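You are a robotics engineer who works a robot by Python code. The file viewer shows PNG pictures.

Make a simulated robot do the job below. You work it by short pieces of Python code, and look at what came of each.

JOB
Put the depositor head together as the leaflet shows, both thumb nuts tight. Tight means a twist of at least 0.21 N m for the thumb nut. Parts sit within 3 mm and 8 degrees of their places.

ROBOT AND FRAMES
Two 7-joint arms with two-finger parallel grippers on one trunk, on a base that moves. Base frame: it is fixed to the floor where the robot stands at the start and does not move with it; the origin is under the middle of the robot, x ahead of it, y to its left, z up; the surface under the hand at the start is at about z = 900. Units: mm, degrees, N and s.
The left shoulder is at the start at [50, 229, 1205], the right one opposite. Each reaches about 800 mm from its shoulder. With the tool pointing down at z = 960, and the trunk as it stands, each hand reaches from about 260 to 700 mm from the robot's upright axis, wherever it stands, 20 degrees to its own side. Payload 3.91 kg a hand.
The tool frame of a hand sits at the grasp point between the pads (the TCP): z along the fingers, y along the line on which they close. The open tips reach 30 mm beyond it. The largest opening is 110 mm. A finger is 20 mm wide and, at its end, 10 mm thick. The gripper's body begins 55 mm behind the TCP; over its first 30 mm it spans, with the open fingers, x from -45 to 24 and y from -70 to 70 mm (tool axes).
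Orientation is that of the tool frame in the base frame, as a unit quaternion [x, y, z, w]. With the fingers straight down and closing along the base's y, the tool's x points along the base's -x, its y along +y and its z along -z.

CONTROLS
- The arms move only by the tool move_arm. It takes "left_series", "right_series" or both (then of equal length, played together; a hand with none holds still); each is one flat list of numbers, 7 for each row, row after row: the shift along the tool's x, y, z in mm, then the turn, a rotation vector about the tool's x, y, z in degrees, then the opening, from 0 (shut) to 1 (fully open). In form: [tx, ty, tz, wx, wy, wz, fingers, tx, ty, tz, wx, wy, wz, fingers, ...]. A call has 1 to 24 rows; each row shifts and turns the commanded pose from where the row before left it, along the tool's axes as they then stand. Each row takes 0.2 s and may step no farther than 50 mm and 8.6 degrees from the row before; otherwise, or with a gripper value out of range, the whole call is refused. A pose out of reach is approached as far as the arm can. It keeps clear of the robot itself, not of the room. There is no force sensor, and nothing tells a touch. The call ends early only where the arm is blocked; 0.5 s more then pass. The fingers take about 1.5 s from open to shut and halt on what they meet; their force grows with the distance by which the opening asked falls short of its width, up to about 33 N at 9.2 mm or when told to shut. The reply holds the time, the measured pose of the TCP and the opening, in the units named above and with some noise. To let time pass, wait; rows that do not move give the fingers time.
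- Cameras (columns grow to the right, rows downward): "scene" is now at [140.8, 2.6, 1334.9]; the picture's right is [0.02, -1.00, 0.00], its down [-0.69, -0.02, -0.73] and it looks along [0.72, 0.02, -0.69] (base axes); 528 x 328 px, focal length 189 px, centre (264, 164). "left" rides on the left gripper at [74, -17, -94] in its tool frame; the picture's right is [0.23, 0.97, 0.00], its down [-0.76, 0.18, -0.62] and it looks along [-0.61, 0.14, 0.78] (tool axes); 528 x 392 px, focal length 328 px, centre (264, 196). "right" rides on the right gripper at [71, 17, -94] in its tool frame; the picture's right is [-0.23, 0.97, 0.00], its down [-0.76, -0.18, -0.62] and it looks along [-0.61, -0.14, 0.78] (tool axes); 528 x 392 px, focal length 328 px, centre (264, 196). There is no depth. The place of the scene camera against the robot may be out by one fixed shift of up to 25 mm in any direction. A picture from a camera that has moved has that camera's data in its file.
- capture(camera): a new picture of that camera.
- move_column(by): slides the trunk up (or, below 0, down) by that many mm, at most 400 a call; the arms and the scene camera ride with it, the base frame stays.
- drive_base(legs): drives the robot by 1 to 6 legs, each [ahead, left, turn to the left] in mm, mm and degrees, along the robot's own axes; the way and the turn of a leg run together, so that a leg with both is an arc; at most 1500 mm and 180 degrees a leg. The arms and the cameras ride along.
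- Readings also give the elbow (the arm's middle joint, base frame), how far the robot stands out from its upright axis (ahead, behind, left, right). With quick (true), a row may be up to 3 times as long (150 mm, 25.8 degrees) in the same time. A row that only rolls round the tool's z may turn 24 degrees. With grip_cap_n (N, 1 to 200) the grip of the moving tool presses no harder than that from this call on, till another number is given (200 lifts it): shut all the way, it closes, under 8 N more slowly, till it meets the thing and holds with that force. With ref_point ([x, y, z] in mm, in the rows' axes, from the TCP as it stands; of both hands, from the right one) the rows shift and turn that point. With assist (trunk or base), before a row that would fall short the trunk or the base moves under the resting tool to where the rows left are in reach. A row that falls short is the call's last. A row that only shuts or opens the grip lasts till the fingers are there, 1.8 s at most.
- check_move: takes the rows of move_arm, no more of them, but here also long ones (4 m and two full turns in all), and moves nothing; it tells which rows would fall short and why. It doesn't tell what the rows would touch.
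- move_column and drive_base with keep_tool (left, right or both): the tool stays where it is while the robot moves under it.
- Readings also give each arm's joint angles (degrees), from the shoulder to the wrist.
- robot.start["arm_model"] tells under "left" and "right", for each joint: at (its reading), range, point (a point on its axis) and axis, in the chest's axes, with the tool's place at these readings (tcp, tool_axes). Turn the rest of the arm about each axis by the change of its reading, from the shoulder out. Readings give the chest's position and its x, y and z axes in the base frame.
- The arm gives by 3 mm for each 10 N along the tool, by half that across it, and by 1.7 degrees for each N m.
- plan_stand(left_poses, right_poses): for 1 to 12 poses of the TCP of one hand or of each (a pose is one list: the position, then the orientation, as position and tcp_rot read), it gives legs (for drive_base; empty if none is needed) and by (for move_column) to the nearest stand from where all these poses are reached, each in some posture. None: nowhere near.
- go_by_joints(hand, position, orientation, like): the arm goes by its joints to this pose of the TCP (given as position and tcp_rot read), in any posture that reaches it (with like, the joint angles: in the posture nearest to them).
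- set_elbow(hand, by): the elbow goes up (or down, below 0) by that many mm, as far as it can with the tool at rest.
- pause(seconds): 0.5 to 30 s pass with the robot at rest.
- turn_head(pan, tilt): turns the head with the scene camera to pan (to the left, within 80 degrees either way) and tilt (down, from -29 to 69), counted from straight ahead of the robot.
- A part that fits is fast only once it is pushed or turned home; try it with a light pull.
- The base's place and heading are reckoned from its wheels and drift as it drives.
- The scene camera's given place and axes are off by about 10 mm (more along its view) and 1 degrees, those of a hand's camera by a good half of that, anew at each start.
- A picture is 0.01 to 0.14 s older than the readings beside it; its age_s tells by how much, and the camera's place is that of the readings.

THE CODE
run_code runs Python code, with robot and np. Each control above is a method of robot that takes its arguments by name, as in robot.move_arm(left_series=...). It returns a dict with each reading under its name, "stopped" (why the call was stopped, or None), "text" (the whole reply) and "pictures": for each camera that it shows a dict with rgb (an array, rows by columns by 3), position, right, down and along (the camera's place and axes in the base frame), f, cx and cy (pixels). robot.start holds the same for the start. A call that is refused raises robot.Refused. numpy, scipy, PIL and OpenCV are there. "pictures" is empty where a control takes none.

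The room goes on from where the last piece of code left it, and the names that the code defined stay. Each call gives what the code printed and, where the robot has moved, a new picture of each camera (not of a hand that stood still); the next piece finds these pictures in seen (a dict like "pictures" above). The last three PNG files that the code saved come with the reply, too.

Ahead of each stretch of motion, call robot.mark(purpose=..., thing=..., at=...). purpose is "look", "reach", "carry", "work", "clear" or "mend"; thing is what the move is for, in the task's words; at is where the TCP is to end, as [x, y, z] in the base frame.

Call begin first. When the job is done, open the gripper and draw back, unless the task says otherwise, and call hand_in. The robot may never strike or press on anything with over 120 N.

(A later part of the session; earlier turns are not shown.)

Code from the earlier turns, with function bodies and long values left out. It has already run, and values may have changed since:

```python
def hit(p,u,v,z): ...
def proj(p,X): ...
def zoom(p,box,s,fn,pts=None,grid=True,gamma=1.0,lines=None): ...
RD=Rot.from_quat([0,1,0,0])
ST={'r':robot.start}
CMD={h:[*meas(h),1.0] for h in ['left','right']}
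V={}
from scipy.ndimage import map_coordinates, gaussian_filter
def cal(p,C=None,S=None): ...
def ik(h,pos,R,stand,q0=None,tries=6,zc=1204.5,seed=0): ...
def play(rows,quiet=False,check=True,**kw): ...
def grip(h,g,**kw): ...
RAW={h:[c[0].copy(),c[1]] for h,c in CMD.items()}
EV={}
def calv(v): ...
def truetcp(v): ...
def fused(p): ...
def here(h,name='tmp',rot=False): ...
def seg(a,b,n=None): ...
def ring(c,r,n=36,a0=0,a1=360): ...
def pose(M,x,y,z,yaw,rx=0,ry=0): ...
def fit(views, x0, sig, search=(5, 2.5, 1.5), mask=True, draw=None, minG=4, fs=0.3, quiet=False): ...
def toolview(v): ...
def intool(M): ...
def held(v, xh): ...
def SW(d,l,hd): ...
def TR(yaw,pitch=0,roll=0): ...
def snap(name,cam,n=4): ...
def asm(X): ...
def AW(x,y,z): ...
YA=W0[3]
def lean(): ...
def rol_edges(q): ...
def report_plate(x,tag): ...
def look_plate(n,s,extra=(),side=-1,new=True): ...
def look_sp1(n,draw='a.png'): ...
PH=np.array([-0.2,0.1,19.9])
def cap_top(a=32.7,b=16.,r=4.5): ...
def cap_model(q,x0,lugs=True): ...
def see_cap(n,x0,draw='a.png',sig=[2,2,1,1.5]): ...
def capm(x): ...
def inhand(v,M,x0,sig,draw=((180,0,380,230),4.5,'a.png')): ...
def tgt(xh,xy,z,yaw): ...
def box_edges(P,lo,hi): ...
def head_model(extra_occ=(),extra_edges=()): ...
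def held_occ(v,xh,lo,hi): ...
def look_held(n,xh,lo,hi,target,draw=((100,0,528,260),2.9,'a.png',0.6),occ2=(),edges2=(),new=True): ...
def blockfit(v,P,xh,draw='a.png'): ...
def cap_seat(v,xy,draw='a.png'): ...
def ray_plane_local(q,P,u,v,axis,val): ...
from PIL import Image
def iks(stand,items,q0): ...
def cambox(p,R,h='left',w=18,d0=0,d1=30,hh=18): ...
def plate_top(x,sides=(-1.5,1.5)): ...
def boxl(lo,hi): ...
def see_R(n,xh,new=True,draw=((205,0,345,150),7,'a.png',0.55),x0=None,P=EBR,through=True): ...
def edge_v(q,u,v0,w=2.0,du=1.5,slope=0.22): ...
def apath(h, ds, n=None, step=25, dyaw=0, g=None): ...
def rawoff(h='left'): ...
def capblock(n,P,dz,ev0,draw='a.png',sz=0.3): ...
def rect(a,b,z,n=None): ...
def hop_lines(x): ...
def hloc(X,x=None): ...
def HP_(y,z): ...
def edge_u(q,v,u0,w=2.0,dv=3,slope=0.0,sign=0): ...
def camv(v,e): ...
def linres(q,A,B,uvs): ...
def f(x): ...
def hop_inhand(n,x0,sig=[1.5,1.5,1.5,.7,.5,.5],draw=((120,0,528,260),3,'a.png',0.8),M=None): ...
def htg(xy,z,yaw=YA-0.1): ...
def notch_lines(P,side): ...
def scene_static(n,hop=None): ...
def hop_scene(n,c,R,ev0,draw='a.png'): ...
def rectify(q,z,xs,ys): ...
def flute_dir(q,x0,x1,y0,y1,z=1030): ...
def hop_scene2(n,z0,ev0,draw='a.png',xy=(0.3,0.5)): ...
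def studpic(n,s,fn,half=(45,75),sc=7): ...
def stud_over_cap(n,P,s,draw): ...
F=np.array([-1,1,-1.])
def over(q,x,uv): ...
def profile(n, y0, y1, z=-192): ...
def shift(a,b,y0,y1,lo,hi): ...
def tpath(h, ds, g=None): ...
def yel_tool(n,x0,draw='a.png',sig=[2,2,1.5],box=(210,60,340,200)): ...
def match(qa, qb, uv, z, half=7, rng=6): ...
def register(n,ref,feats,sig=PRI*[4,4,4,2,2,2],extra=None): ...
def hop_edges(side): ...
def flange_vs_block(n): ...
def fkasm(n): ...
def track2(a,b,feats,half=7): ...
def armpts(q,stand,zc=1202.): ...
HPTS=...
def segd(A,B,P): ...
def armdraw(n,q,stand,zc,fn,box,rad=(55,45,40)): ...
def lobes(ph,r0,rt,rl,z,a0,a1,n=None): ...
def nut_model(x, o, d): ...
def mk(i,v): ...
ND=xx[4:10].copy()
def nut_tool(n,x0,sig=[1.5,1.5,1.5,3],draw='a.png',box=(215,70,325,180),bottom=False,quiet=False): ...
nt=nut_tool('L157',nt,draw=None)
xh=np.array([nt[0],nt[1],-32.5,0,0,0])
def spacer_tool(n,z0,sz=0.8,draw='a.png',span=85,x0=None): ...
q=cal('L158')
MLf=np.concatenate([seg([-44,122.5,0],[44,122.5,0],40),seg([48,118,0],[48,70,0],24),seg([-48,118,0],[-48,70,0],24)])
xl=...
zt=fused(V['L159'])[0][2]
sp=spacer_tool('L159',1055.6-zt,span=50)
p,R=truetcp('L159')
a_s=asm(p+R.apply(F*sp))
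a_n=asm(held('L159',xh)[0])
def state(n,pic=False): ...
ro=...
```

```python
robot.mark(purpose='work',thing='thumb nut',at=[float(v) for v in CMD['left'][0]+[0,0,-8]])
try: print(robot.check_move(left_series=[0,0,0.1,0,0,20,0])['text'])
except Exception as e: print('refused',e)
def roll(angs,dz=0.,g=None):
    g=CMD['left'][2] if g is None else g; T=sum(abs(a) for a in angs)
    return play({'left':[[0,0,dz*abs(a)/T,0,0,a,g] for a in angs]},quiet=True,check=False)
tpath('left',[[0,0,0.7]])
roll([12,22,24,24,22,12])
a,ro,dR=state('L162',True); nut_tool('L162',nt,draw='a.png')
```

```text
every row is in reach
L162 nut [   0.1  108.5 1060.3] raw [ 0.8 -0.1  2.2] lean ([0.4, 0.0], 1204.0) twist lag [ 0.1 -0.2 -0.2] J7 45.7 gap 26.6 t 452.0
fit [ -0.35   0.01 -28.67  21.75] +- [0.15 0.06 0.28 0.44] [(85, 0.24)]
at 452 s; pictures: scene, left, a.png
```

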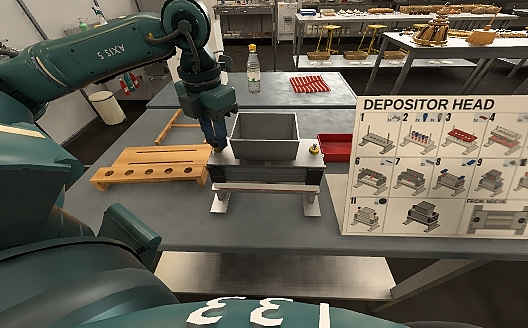

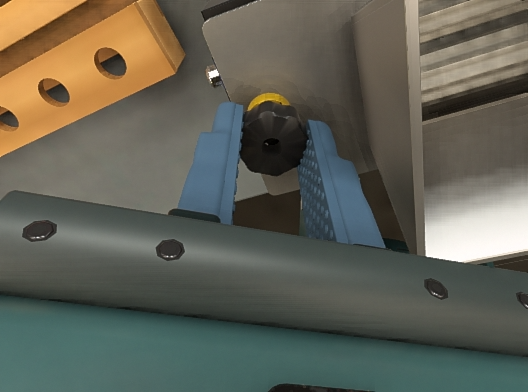

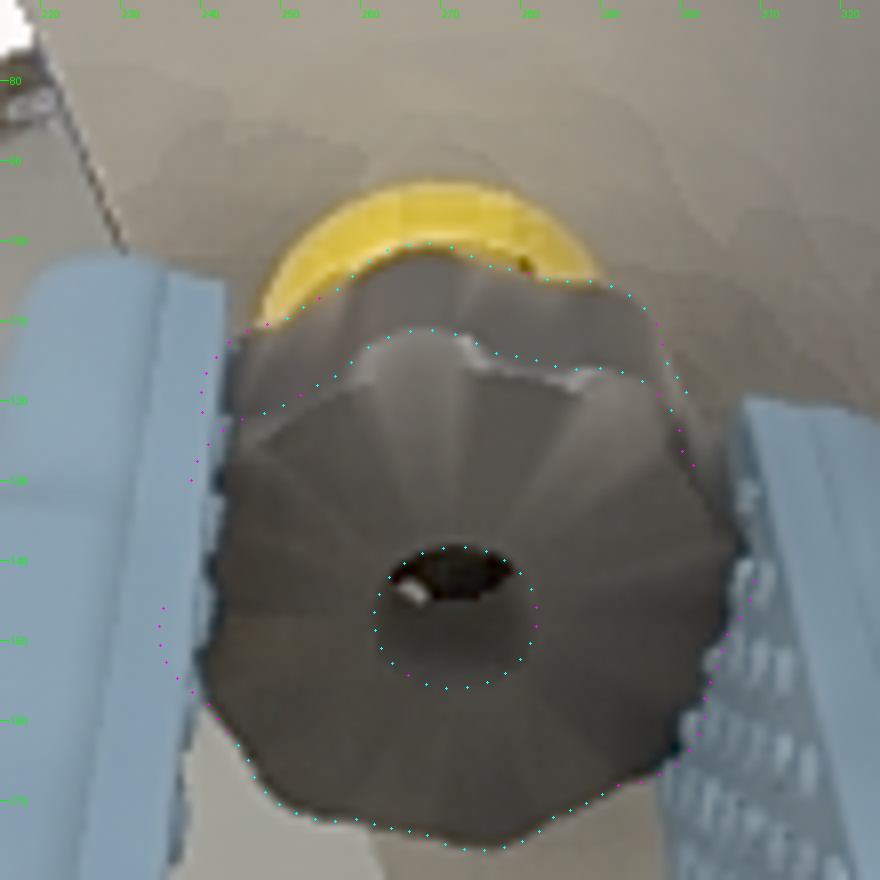

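```python
def spacer_z(n,z0,draw='a.png'):
    qt=toolview(n); o=qt['position']*F; a=np.degrees(np.arctan2(o[1],o[0]))
    mod=lambda x:intool(ring([x[0],x[1],x[2]-7.5],10.9,24,a-55,a+55))
    return fit([(qt,mod)],[nt[0],nt[1],z0],[.15,1.5,5],search=(5,2.5,1.5),draw={0:((235,65,305,135),8,draw,0.8)} if draw else None,quiet=True)
for n,z0 in[('L159',-48.5),('L160',-42),('L161',-41),('L162',-38)]: print(n,spacer_z(n,z0,None).round(2),'fk',fused(V[n])[0][2].round(1))
im=Image.new('RGB',(1400,900))
for i,m in enumerate(['L161','L162']):
    zoom(V[m],(236,80,306,170),10,'d.png',gamma=0.45); im.paste(Image.open('d.png'),(700*i,0))
im.save('a.png')
```

```text
L159 [ -0.3  -0.  -47.9] fk 1104.3
L160 [ -0.3   0.2 -43.2] fk 1097.8
L161 [ -0.3   0.3 -41.4] fk 1096.4
L162 [ -0.3  -0.4 -40.4] fk 1092.8
at 452 s; pictures: d.png, a.png
```

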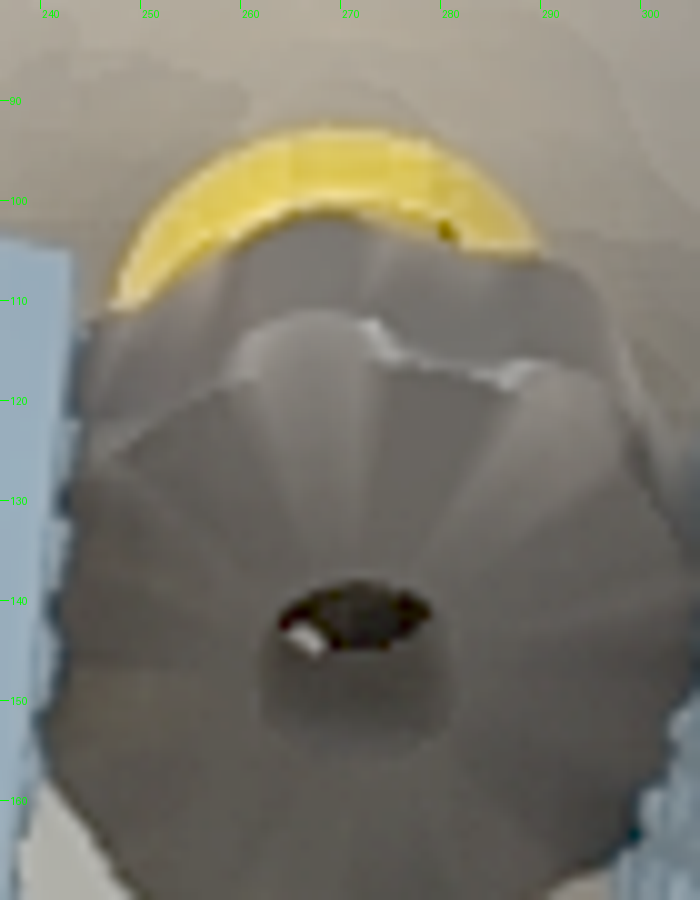

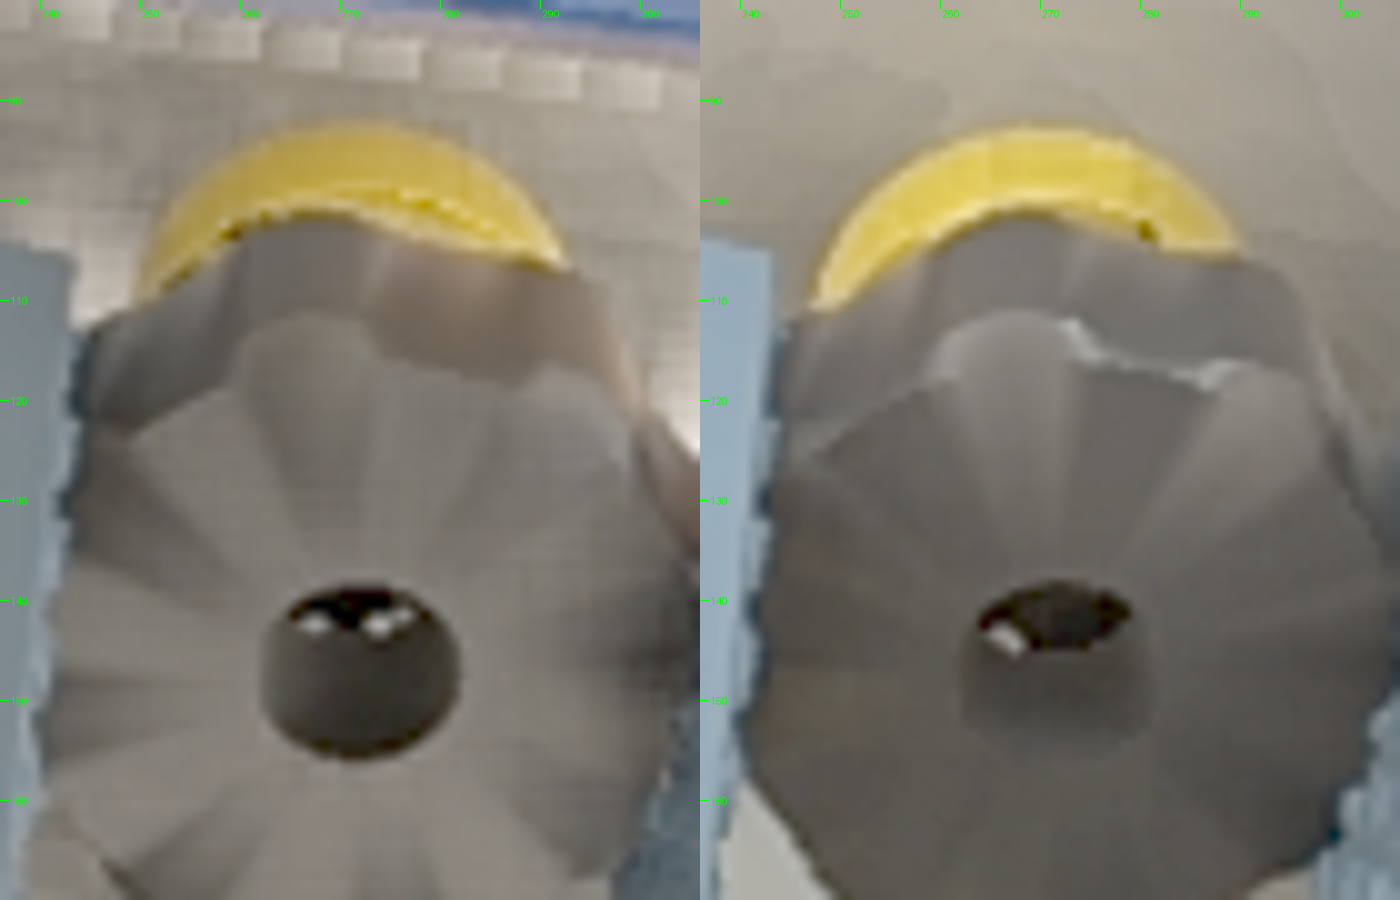

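```python
roll([12,22,24,22,12],dz=2.6)
a,ro,dR=state('L163',True); nut_tool('L163',nt,draw=None); print(spacer_z('L163',-38,None))
zoom(V['L163'],(236,80,306,170),10,'a.png',gamma=0.45)
```

```text
L163 nut [   1.1  110.2 1060.9] raw [-0.5 -1.8 -1.1] lean ([0.0, 0.0], 1204.8) twist lag [-0.1 -0.2  0.1] J7 -46.6 gap 26.6 t 453.6
fit [ -0.18  -0.   -28.81  22.02] +- [0.15 0.06 0.29 0.47] [(75, 0.21)]
[ -0.3  -0.4 -38. ]
at 454 s; pictures: scene, left, a.png
```

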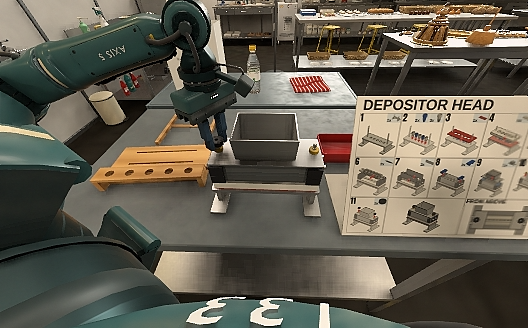

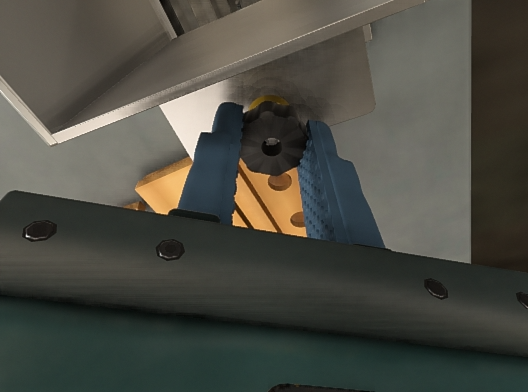

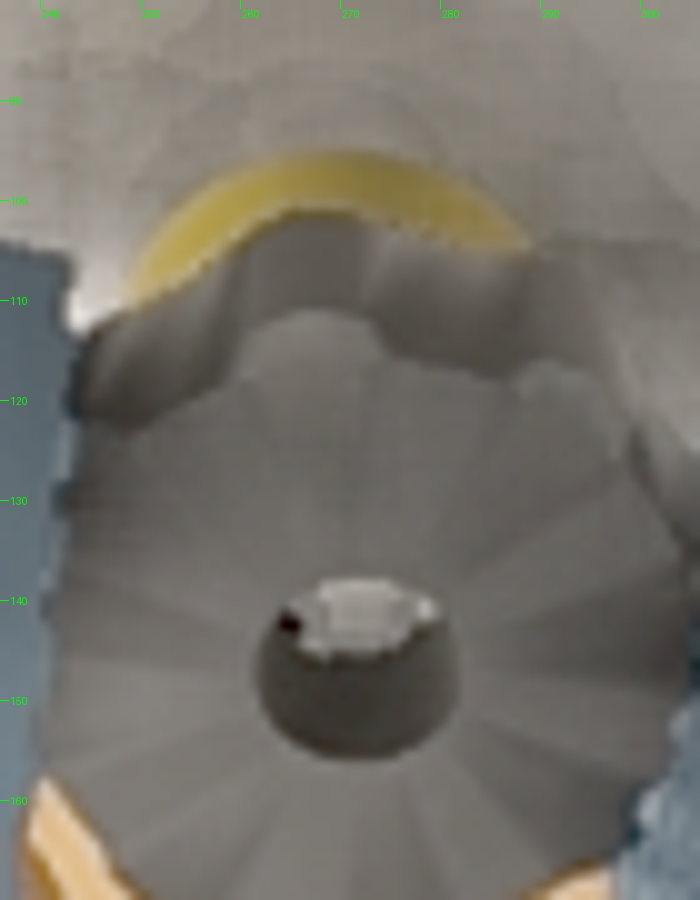

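```python
def studtop_v(n):
    # far edge of the stud's tip seen in the nut's bore
    im=gaussian_filter(V[n]['rgb'].astype(float).mean(2),0.5); s=np.arange(139,158,0.1); pr=np.mean([map_coordinates(im,[s-.5,np.full(len(s),u-.5)],order=3) for u in(270.5,271.5,272.5)],0); g=np.abs(np.gradient(pr))*10
    pk=[(round(s[i],1),round(g[i],1)) for i in range(1,len(s)-1) if g[i]>g[i-1] and g[i]>=g[i+1] and g[i]>2.5]; return pk
roll([12,22,24,24,24,13],dz=0.2)
a,ro,dR=state('L164',True); print(studtop_v('L163'),studtop_v('L164'))
def rewind(ang,dz=0.):
    grip('left',0.327)
    k=int(np.ceil((ang-24)/24)); m=(ang-24)/k
    roll([-12]+[-m]*k+[-12],dz=dz)
rewind(315,dz=-0.5)
a,ro,dR=state('L165',True); n2=nut_tool('L165',nt,draw='a.png')
```

```text
L164 nut [   2.4  109.  1059.9] raw [-1.8 -0.3 -0.3] lean ([-0.1, -0.4], 1204.7) twist lag [-0.1  0.1 -0.1] J7 -165.5 gap 26.6 t 455.1
[(np.float64(139.4), np.float64(14.7)), (np.float64(141.9), np.float64(2.6)), (np.float64(143.0), np.float64(14.1)), (np.float64(145.1), np.float64(34.0)), (np.float64(156.1), np.float64(28.0))] [(np.float64(139.4), np.float64(33.2)), (np.float64(143.8), np.float64(20.9)), (np.float64(144.8), np.float64(2.8)), (np.float64(146.1), np.float64(90.0)), (np.float64(148.3), np.float64(4.3)), (np.float64(156.1), np.float64(32.6))]
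gap 36.2 t 455.7
L165 nut [   1.4  109.3 1059.4] raw [-0.6 -0.7  0.7] lean ([0.1, 0.0], 1204.1) twist lag [ 0.1 -0.1 -0.3] J7 149.4 gap 36.2 t 459.1
fit [  1.36  -0.09 -28.08  21.76] +- [0.12 0.04 0.22 0.41] [(102, 0.19)]
at 459 s; pictures: scene, left, a.png
```

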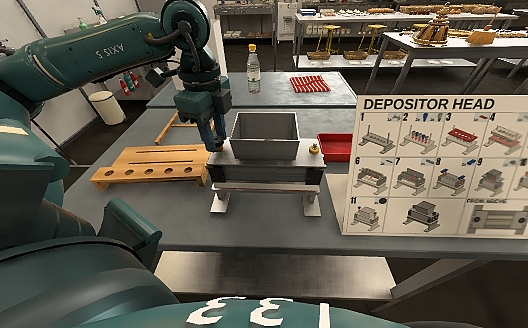

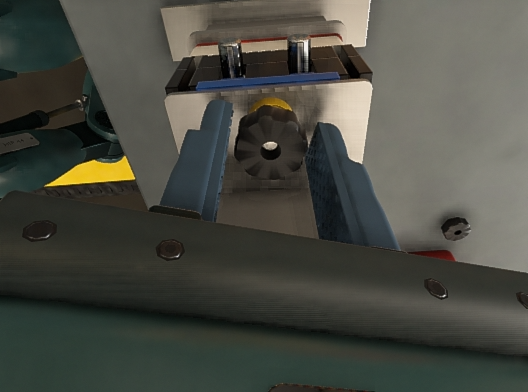

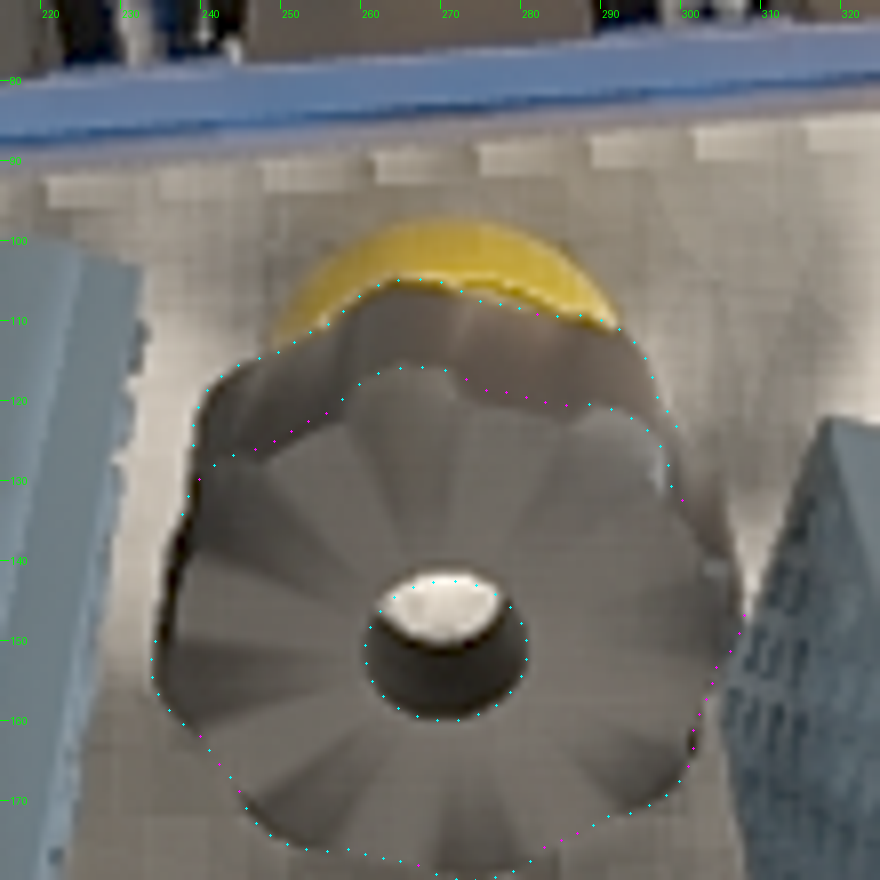

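```python
def stroke(ang,dz):
    k=int(np.ceil((ang-24)/24)); m=(ang-24)/k
    roll([12]+[m]*k+[12],dz=dz)
def look_nut(n,draw=None):
    a,ro,dR=state(n,True); x=nut_tool(n,n2,draw=draw,quiet=True); qt=toolview(n); hv=proj(qt,intool(np.array([x[0],x[1],x[2]+ND[4]])))
    print('   in hand',x.round(2),'hole v',hv.round(1),'tip edges',[(float(a),float(b)) for a,b in studtop_v(n) if b>8]); return x,dR
grip('left',0)
n2,dR=look_nut('L166')
stroke(315,1.5)
n2,dR=look_nut('L167','a.png')
```

```text
gap 27.2 t 459.6
L166 nut [   1.2  110.  1059.5] raw [-0.5 -1.3  0.6] lean ([0.0, 0.0], 1204.1) twist lag [ 0.1 -0.   0.2] J7 148.9 gap 27.2 t 459.6
   in hand [  1.3   0.1 -27.9  22.4] hole v [271.2 151.7] tip edges [(139.8, 8.8), (141.9, 146.7), (143.4, 33.1), (148.1, 24.7), (150.1, 78.0)]
L167 nut [   1.2  110.1 1058.6] raw [-0.6 -1.3  0.1] lean ([-0.2, 0.5], 1203.7) twist lag [0.  0.3 0.1] J7 -165.6 gap 27.2 t 463.1
   in hand [  1.1  -0.1 -27.7  22.4] hole v [271.  151.7] tip edges [(141.9, 148.4), (143.4, 12.9), (146.0, 11.4), (149.6, 11.6), (151.1, 131.4)]
at 463 s; pictures: scene, left, a.png
```

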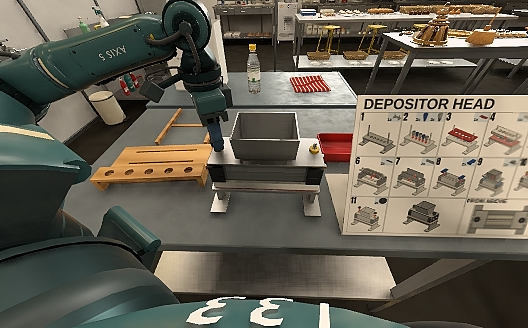

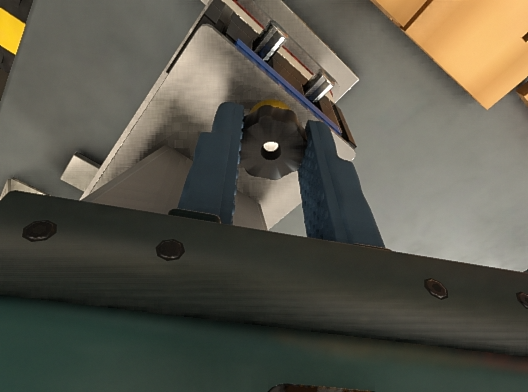

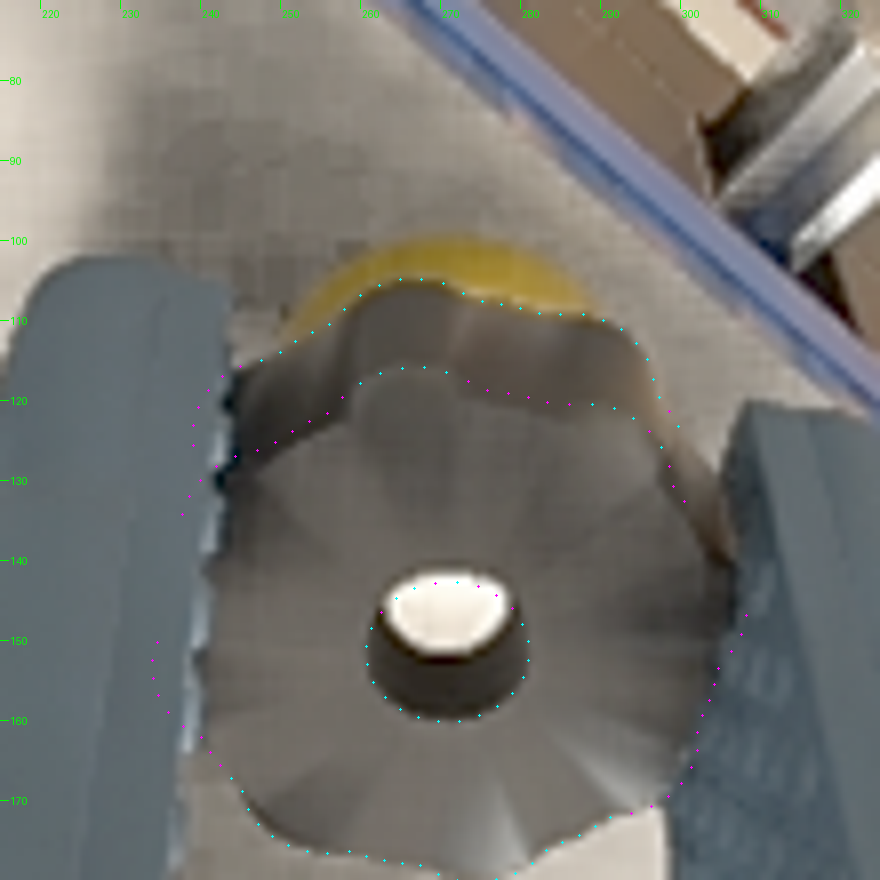

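```python
rewind(315,dz=-0.2)
here('left','t_',rot=True); snap('t_','left',3); x=nut_tool('t_',n2,draw=None,quiet=True); print('before grip',x.round(2))
assert abs(x[3]-22.3)<4 and abs(x[1])<2 and abs(x[0])<3
grip('left',0)
stroke(315,1.2)
n2,dR=look_nut('L168','a.png')
```

```text
gap 36.0 t 463.6
before grip [  1.3  -0.  -27.8  22.1]
gap 27.0 t 467.5
L168 nut [   0.2  110.  1056.8] raw [ 0.4 -1.2  0.8] lean ([-0.5, -0.1], 1204.2) twist lag [-0.1  0.2  0.2] J7 -165.8 gap 26.9 t 470.9
   in hand [  1.2   0.  -27.9  22.2] hole v [271.1 151.5] tip edges [(141.9, 145.7), (143.4, 14.7), (150.6, 11.7), (152.3, 125.1)]
at 471 s; pictures: scene, a.png
```

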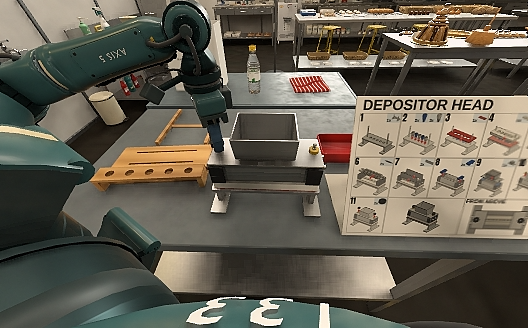

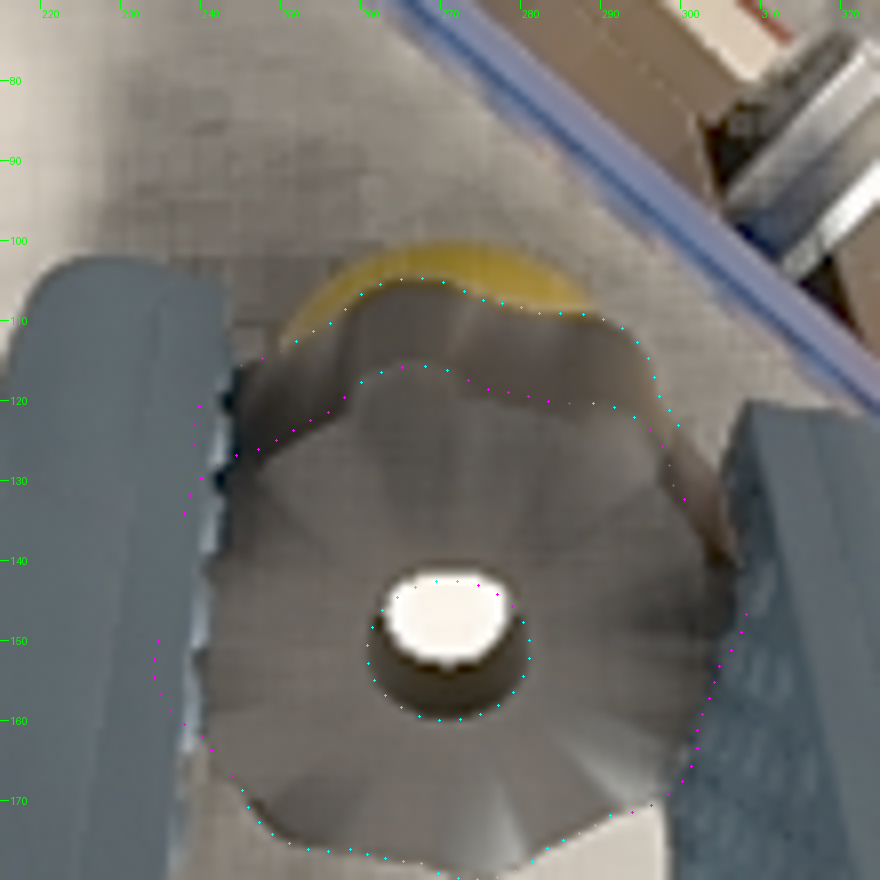

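```python
def feel(n):
    here('left',n,rot=True); snap(n,'left',3); dR=(RAW['left'][1].inv()*CMD['left'][1]).as_rotvec(degrees=True); x=nut_tool(n,n2,sig=[1.5,1.5,1.5,6],draw=None,quiet=True)
    print(n,'lag',dR[2].round(2),'phase',x.round(2),'gap',ST['r']['left_finger_gap'],'J7',ST['r']['left_joint angles'][6],'z',CMD['left'][0][2].round(1),'raw',rawoff(),[(float(a)) for a,b in studtop_v(n) if b>40]); return dR[2],x,ST['r']['left_finger_gap']
def careful_stroke(parts,tag):
    rewind(315,dz=-0.1)
    here('left','t_',rot=True); snap('t_','left',3); x=nut_tool('t_',n2,draw=None,quiet=True); print('before grip',x.round(2))
    assert abs(x[3]-22.3)<4 and abs(x[1])<2 and abs(x[0])<3
    g0=grip('left',0)['left_finger_gap']
    for i,a_ in enumerate(parts):
        stroke(a_,1.15*a_/315); lag,x,g=feel(f'{tag}{i}')
        if lag<-0.5 or abs(x[3]-22.2)>2 or g>g0+0.4: print('resists'); return True
    return False
hit_=careful_stroke([160,155],'L169_')
```

```text
gap 35.7 t 471.4
before grip [  1.7  -0.4 -28.1  22.1]
gap 26.6 t 475.3
L169_0 lag 0.35 phase [  1.7   0.1 -28.2  22.4] gap 26.6 J7 -10.9 z 1089.0 raw [-0.8  0.3  0.6] []
L169_1 lag 0.17 phase [  1.7  -0.  -28.   22.1] gap 26.6 J7 -165.8 z 1088.9 raw [-0.6 -2.3  0.2] [142.7, 154.4]
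at 479 s; pictures: scene
```

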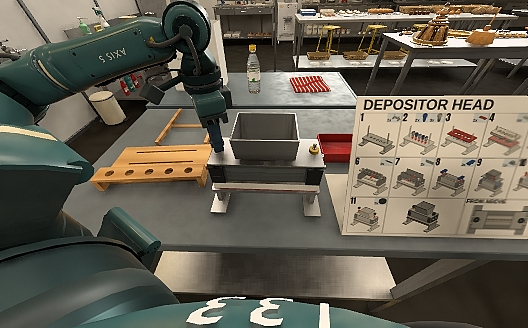

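```python
hit_=careful_stroke([105,105,105],'L170_')
```

```text
gap 36.0 t 479.9
before grip [  0.2  -0.7 -27.7  22. ]
gap 27.0 t 484.0
L170_0 lag 0.23 phase [  0.3   0.1 -28.1  22.1] gap 27.0 J7 44.1 z 1088.2 raw [-0.1 -0.6  0.5] []
L170_1 lag 0.21 phase [  0.1   0.1 -27.7  21.9] gap 27.0 J7 -60.8 z 1087.1 raw [-0.9 -0.6  1.3] [140.1, 153.1]
L170_2 lag 0.15 phase [ -0.2  -0.  -27.5   8.8] gap 28.4 J7 -166.0 z 1087.0 raw [-1.1 -0.3  1.1] [140.0, 153.0]
resists
at 489 s; pictures: scene
```

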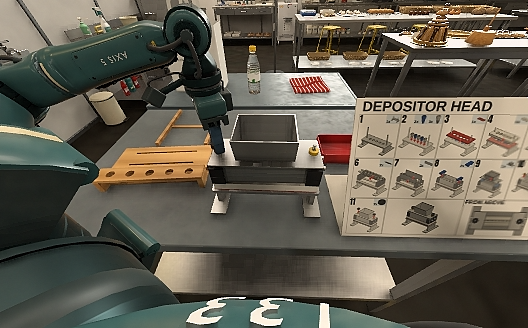

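```python
zoom(V['L170_2'],(215,70,325,180),8,'b.png',gamma=0.5)
grip('left',0.327)
roll([-14,-17.8])
here('left','t_',rot=True); snap('t_','left',3); x=nut_tool('t_',[0,0,-27.7,22],sig=[1.5,1.5,1.5,6],draw='a.png'); print(x)
assert abs(x[3]-22.3)<3.5
grip('left',0)
def lagm(k=6):
    v=[];j=[]
    for i in range(k):
        r=robot.capture(camera='left') if False else None
    return None
def twist(n):
    here('left',n,rot=True); snap(n,'left',6); dR=(RAW['left'][1].inv()*fused(V[n])[1]).as_rotvec(degrees=True); x=nut_tool(n,[0,0,-27.7,PH[0]],sig=[1.5,1.5,1.5,6],draw=None,quiet=True); PH[0]=x[3]
    print(n,'lag',dR[2].round(2),'phase',x.round(2),'gap',ST['r']['left_finger_gap'],'J7',ST['r']['left_joint angles'][6]); return dR[2],x
PH=[x[3]]
twist('T0')
for i in range(2):
    roll([2.5]); twist(f'T{i+1}')
```

```text
gap 35.5 t 489.3
fit [  0.13  -0.58 -26.64  21.65] +- [0.12 0.04 0.22 0.39] [(103, 0.19)]
[  0.1  -0.6 -26.6  21.6]
gap 27.0 t 490.8
T0 lag 0.1 phase [  0.2   0.1 -26.8  21.8] gap 27.0 J7 -134.0
T1 lag -0.96 phase [ -0.1  -0.  -26.8  23.1] gap 27.0 J7 -135.5
T2 lag -1.3 phase [ -0.4  -0.1 -26.6  25.5] gap 27.0 J7 -137.7
at 492 s; pictures: scene, left, b.png, a.png
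```

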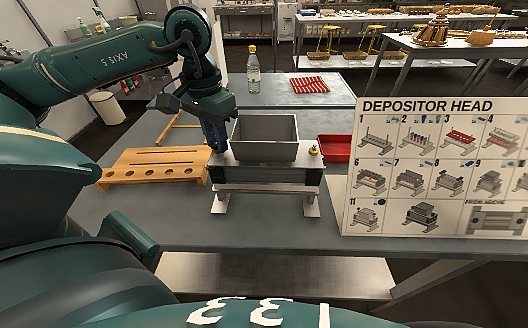

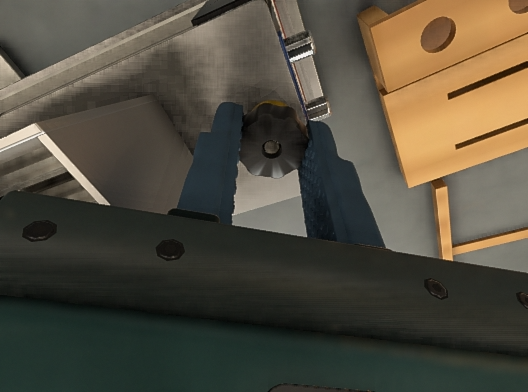

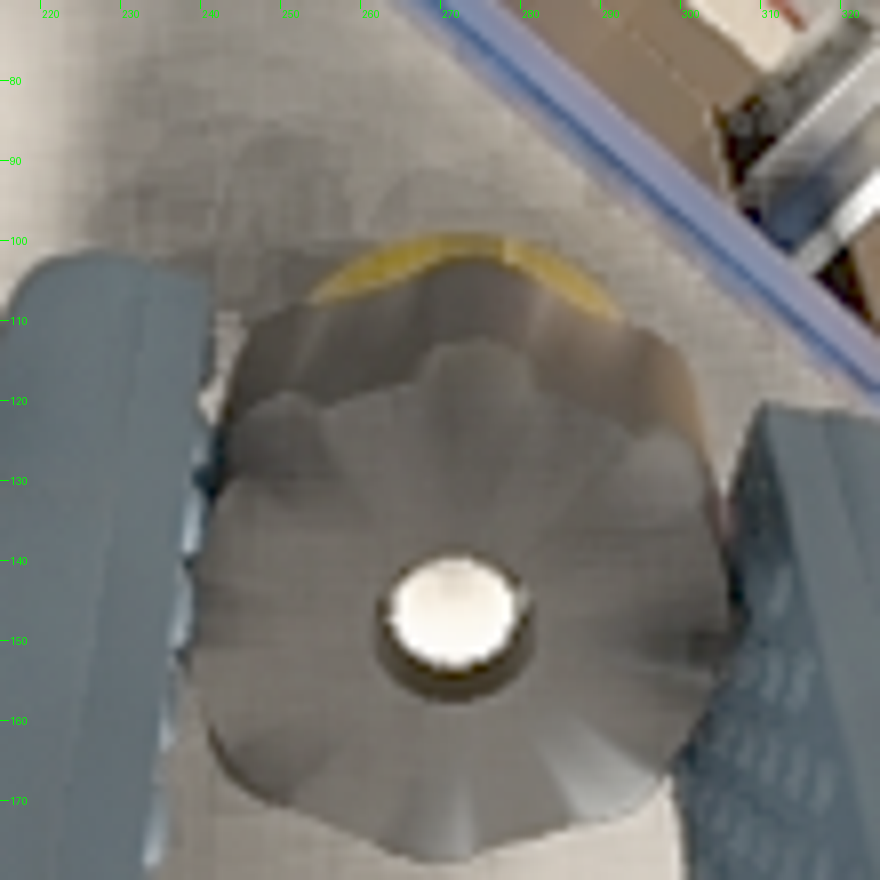

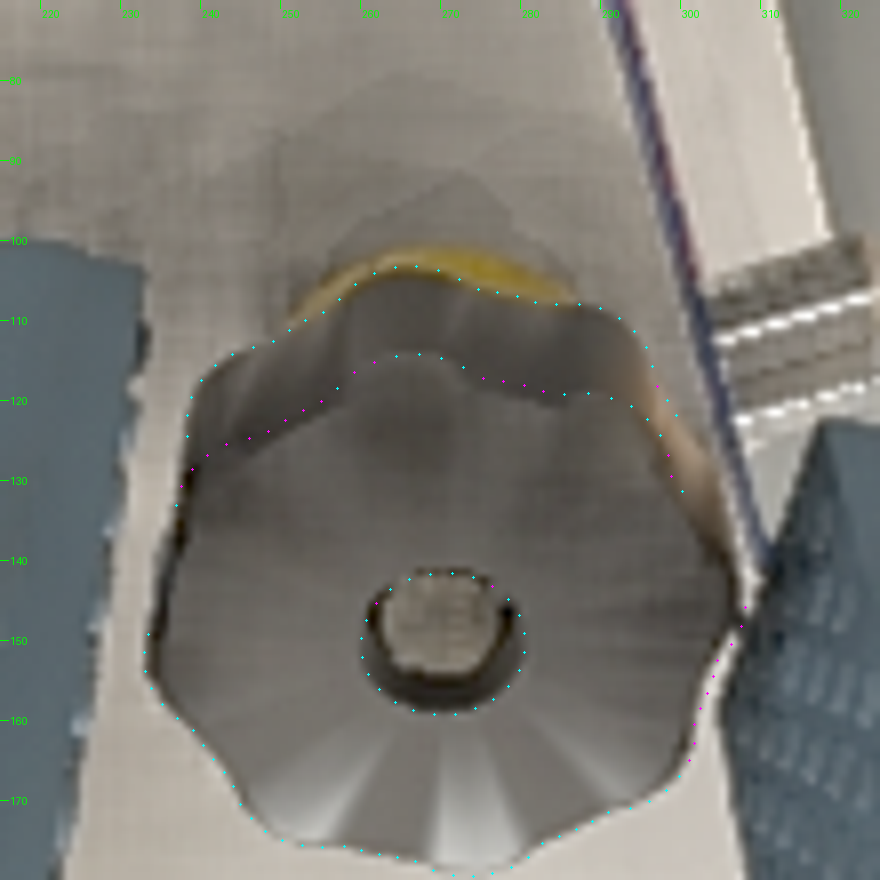

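```python
print(ST['r']['trunk travel left (down, up)'],ST['r']['chest position'])
q=calv('L158'); print(hit(cal('L158'),402.5,240,915.2),hit(cal('L165'),457,228.5,915.2))
stand=(-301.7,32.8,-30.58); N2=np.array([697.3,-162.5,915.2])
def cyl_clear(P):
    # elbow housing (taken as a ball of 68) and forearm (38) against the hopper
    return round(np.linalg.norm(HPTS-P[3],axis=1).min()-68),round(segd(P[3],P[5],HPTS)-38),round(segd(P[2],P[3],HPTS)-52)
for stand,zc in [(stand,1204),(stand,1250),(stand,1276),((-302,25,-40),1204),((-302,20,-48),1204)]:
    e,q_,el=ik('left',[*N2[:2],932],TR(130),SW(*stand),[83,19,-94,36,-89,81,-2],tries=2,zc=zc); P=armpts(q_,stand,zc); print(stand,zc,round(e,1),q_.round().tolist(),asm(P[3]).round(),cyl_clear(P))
zoom(V['L144'],(160,175,210,225),16,'a.png',gamma=0.6)
```

```text
[-424.0, 79.0] [52.9, 149.2, 1207.8]
[ 698.5 -156.9  915.2] [ 697.3 -155.1  915.2]
(-301.7, 32.8, -30.58) 1204 0.0 [83.0, 18.0, -94.0, 36.0, -89.0, 81.0, -1.0] [   0.   86. 1167.] (-12, 3, 4)
(-301.7, 32.8, -30.58) 1250 0.0 [78.0, 15.0, -91.0, 29.0, -92.0, 78.0, -5.0] [  -9.   71. 1186.] (4, 14, 20)
(-301.7, 32.8, -30.58) 1276 0.0 [75.0, 11.0, -89.0, 22.0, -94.0, 76.0, -8.0] [ -19.   54. 1197.] (15, 19, 31)
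(-302, 25, -40) 1204 0.0 [83.0, 40.0, -94.0, 58.0, -90.0, 80.0, 8.0] [  38.  117. 1174.] (11, 16, 27)
(-302, 20, -48) 1204 0.0 [81.0, 56.0, -92.0, 70.0, -91.0, 80.0, 12.0] [  55.  129. 1175.] (20, 25, 36)
at 492 s; pictures: a.png
```

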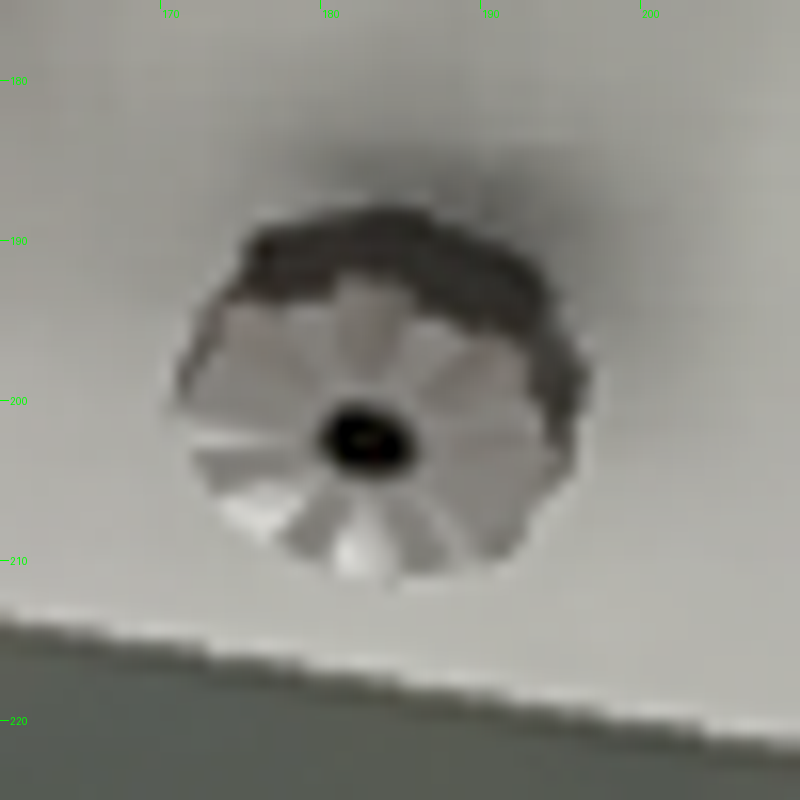

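```python
snap('S64','scene',6)
zoom(V['S64'],(0,0,528,328),2.5,'a.png',grid=False,gamma=0.8)
zoom(V['L144'],(0,0,528,392),2.2,'b.png',gamma=0.7)
zoom(V['L158'],(0,0,528,392),2.2,'c.png',gamma=0.7)
for v in ['L143','L144','L145','L146','L147','L148','L149','L150','L151','L152','L153','L154','L155','L156','L157','L158','L159','L160','L165']:
    print(v,V[v]['stand'],fkasm(v).round(0) if V[v]['stand']==12 else '',proj(cal(v),np.array([698,-158,915.])).round(0), v in EV)
```

```text
L143 11  [187. 200.] False
L144 11  [186. 202.] False
L145 11  [186. 201.] False
L146 12 [   5.  126. 1160.] [-71.  25.] True
L147 12 [152. 537. 949.] [425. 865.] False
L148 12 [153. 537. 930.] [416. 814.] False
L149 12 [153. 537. 930.] [416. 814.] False
L150 12 [   0.  109. 1113.] [-58. 100.] True
L151 12 [   1.  110. 1103.] [-66. 102.] True
L152 12 [   2.  109. 1093.] [-74. 107.] False
L153 12 [   3.  110. 1080.] [-87. 112.] False
L154 12 [   2.  109. 1080.] [-85. 113.] False
L155 12 [140.  44. 955.] [ 723. -874.] False
L156 12 [142.  45. 932.] [  987. -1304.] False
L157 12 [142.  45. 932.] [  992. -1310.] False
L158 12 [   2.  110. 1115.] [402. 240.] False
L159 12 [   2.  109. 1104.] [405. 246.] False
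L160 12 [   2.  109. 1098.] [407. 249.] False
L165 12 [   1.  109. 1092.] [457. 230.] False
at 492 s; pictures: a.png, b.png, c.png
```

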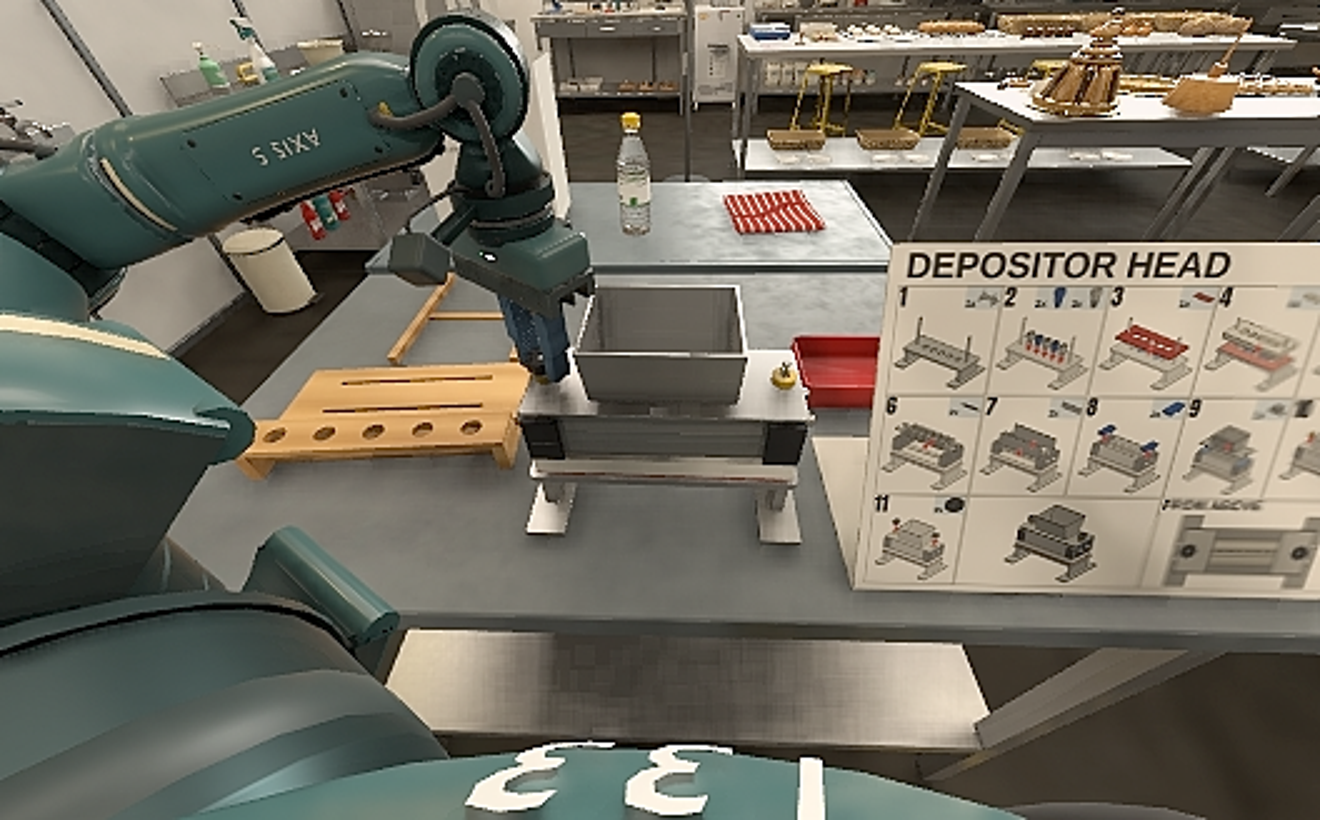

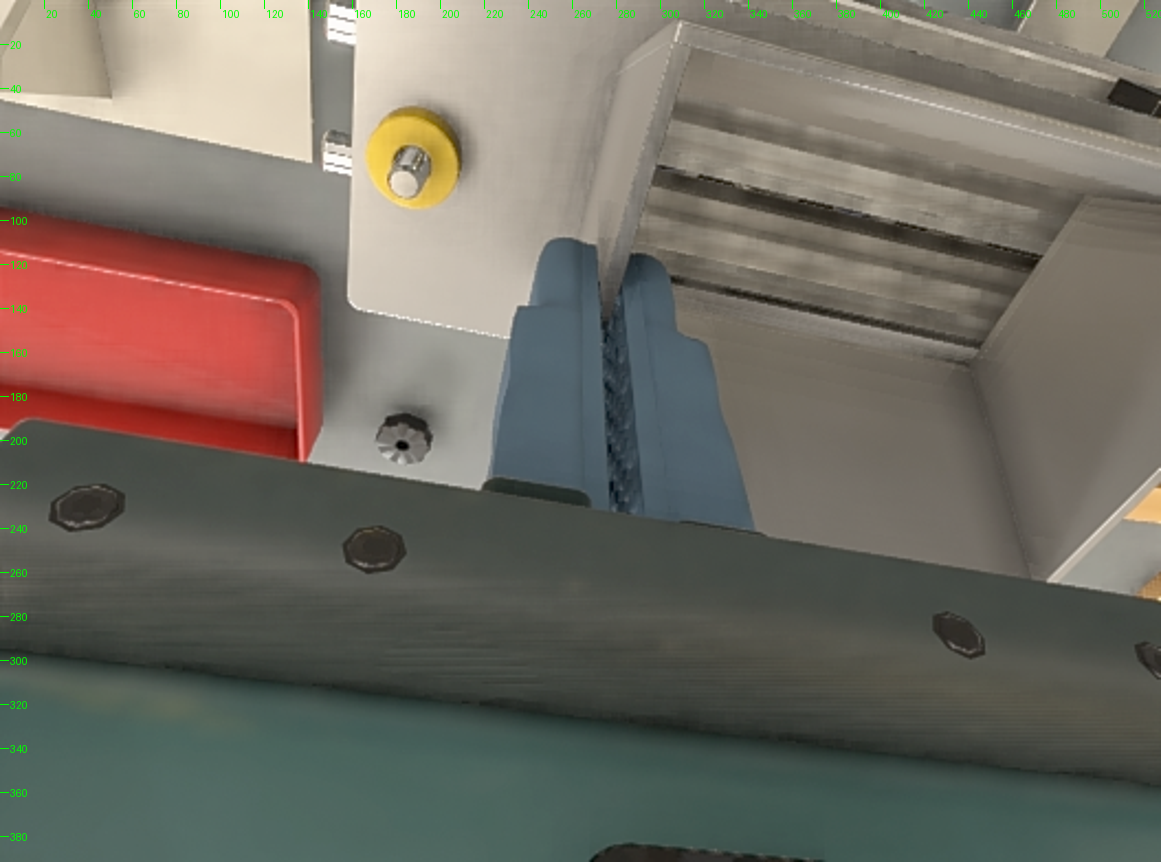

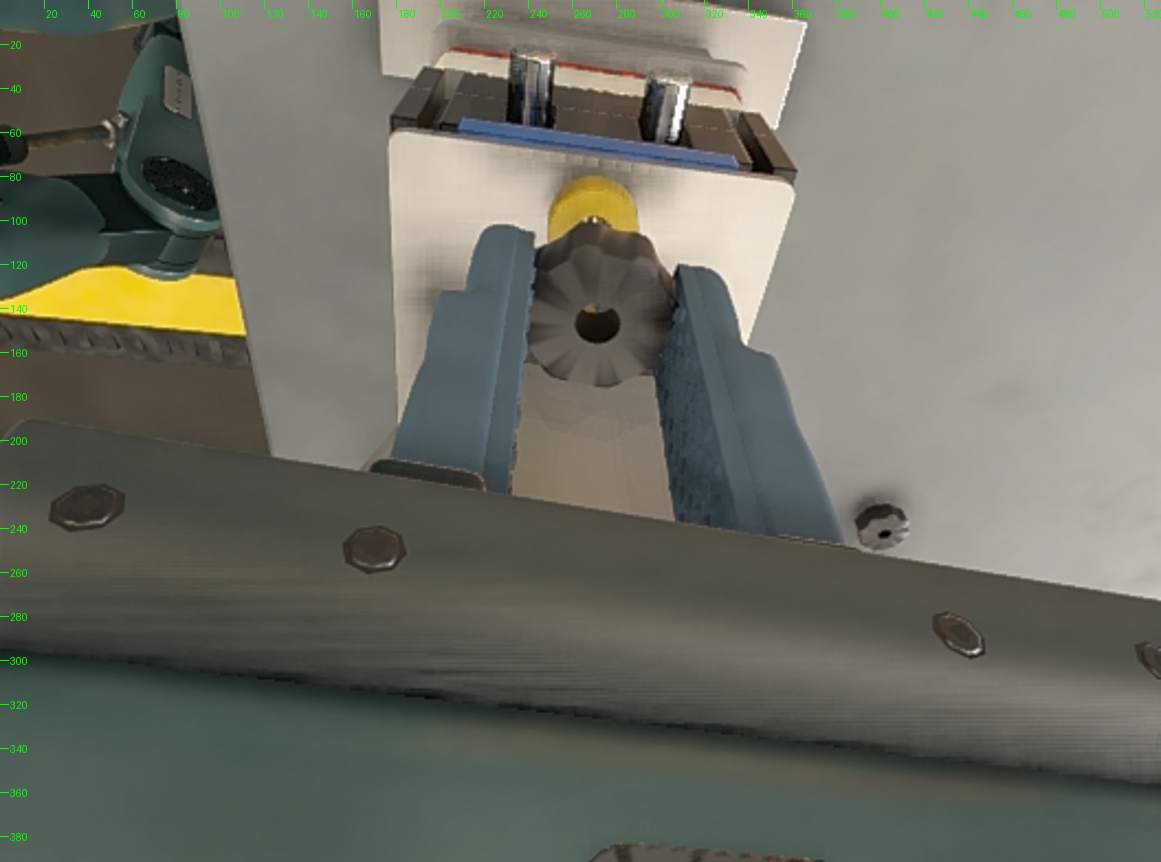

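```python
def nut_world(v,uv,zb=903.9,draw=None,ph=None,sz=0.3):
    q=calv(v) if v in EV else cal(v); c=hit(q,uv[0],uv[1],zb+ND[4]); out=[]
    for p0 in (np.arange(0,45,7.5) if ph is None else [ph]):
        x=fit([(q,lambda x:nut_model(x,q['position'],ND)[:-6])],[c[0],c[1],zb,p0],[2,2,sz,15],search=(2.5,1.5,1.2),minG=1.5,quiet=True,
              draw={0:((int(uv[0]-25),int(uv[1]-25),int(uv[0]+25),int(uv[1]+25)),14,draw,0.7)} if draw else None)
        out.append(x)
    print(v,np.round(out,1).tolist()); return out
o=nut_world('L144',(183,202)); o=nut_world('L145',(183,201.5)); o=nut_world('L158',(401.5,242.5))
zoom(V['L144'],(158,175,208,225),14,'a.png',gamma=0.7)
zoom(V['L158'],(376,215,426,265),14,'b.png',gamma=0.7)
print(asm([698,-158,0]))
print([k for k in V if V[k]['cam']=='left' and V[k].get('stand') in (10,11)])
```

```text
L144 [[699.4, -161.6, 903.9, -7.5], [699.4, -161.6, 903.9, -7.5], [699.5, -161.6, 903.9, 37.4], [699.4, -161.6, 903.9, 37.4], [699.4, -161.6, 903.9, 37.5], [699.4, -161.6, 903.9, 37.5]]
L145 [[699.7, -161.6, 903.9, -7.6], [699.7, -161.6, 903.9, -7.6], [699.7, -161.6, 903.9, 37.1], [699.7, -161.7, 903.9, 37.1], [699.7, -161.7, 903.9, 37.2], [699.7, -161.7, 903.9, 37.1]]
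L158 [[699.2, -163.0, 904.0, -8.3], [699.2, -163.1, 904.0, -8.4], [699.1, -163.0, 904.0, 34.5], [699.1, -163.0, 904.0, 34.5], [699.2, -163.0, 904.0, 35.0], [699.2, -163.0, 904.0, 36.7]]
[ 213.4 -116.8    0. ]
['L70', 'L71', 'L72', 'L73', 'L74', 'L75', 'L76', 'L77', 'L78', 'L79', 'L80', 'L81', 'L82', 'L83', 'L84', 'L85', 'L86', 'L87', 'L88', 'L89', 'L90', 'L91', 'L92', 'L93', 'L94', 'L95', 'L96', 'L97', 'L98', 'L99', 'L100', 'L101', 'L102', 'L103', 'L104', 'L105', 'L106', 'L107', 'L108', 'tmpL', 'L109', 'L110', 'L111', 'L112', 'L113', 'L114', 'L115', 'L116', 'L117', 'L118', 'L119', 'L120', 'L121', 'L122', 'L123', 'L124', 'L125', 'L126', 'L127', 'L128', 'L129', 'L130', 'L131', 'L132', 'L133', 'L134', 'L135', 'L136', 'L137', 'L138', 'L140', 'L141', 'L142', 'L143', 'L144', 'L145']
at 492 s; pictures: a.png, b.png
```

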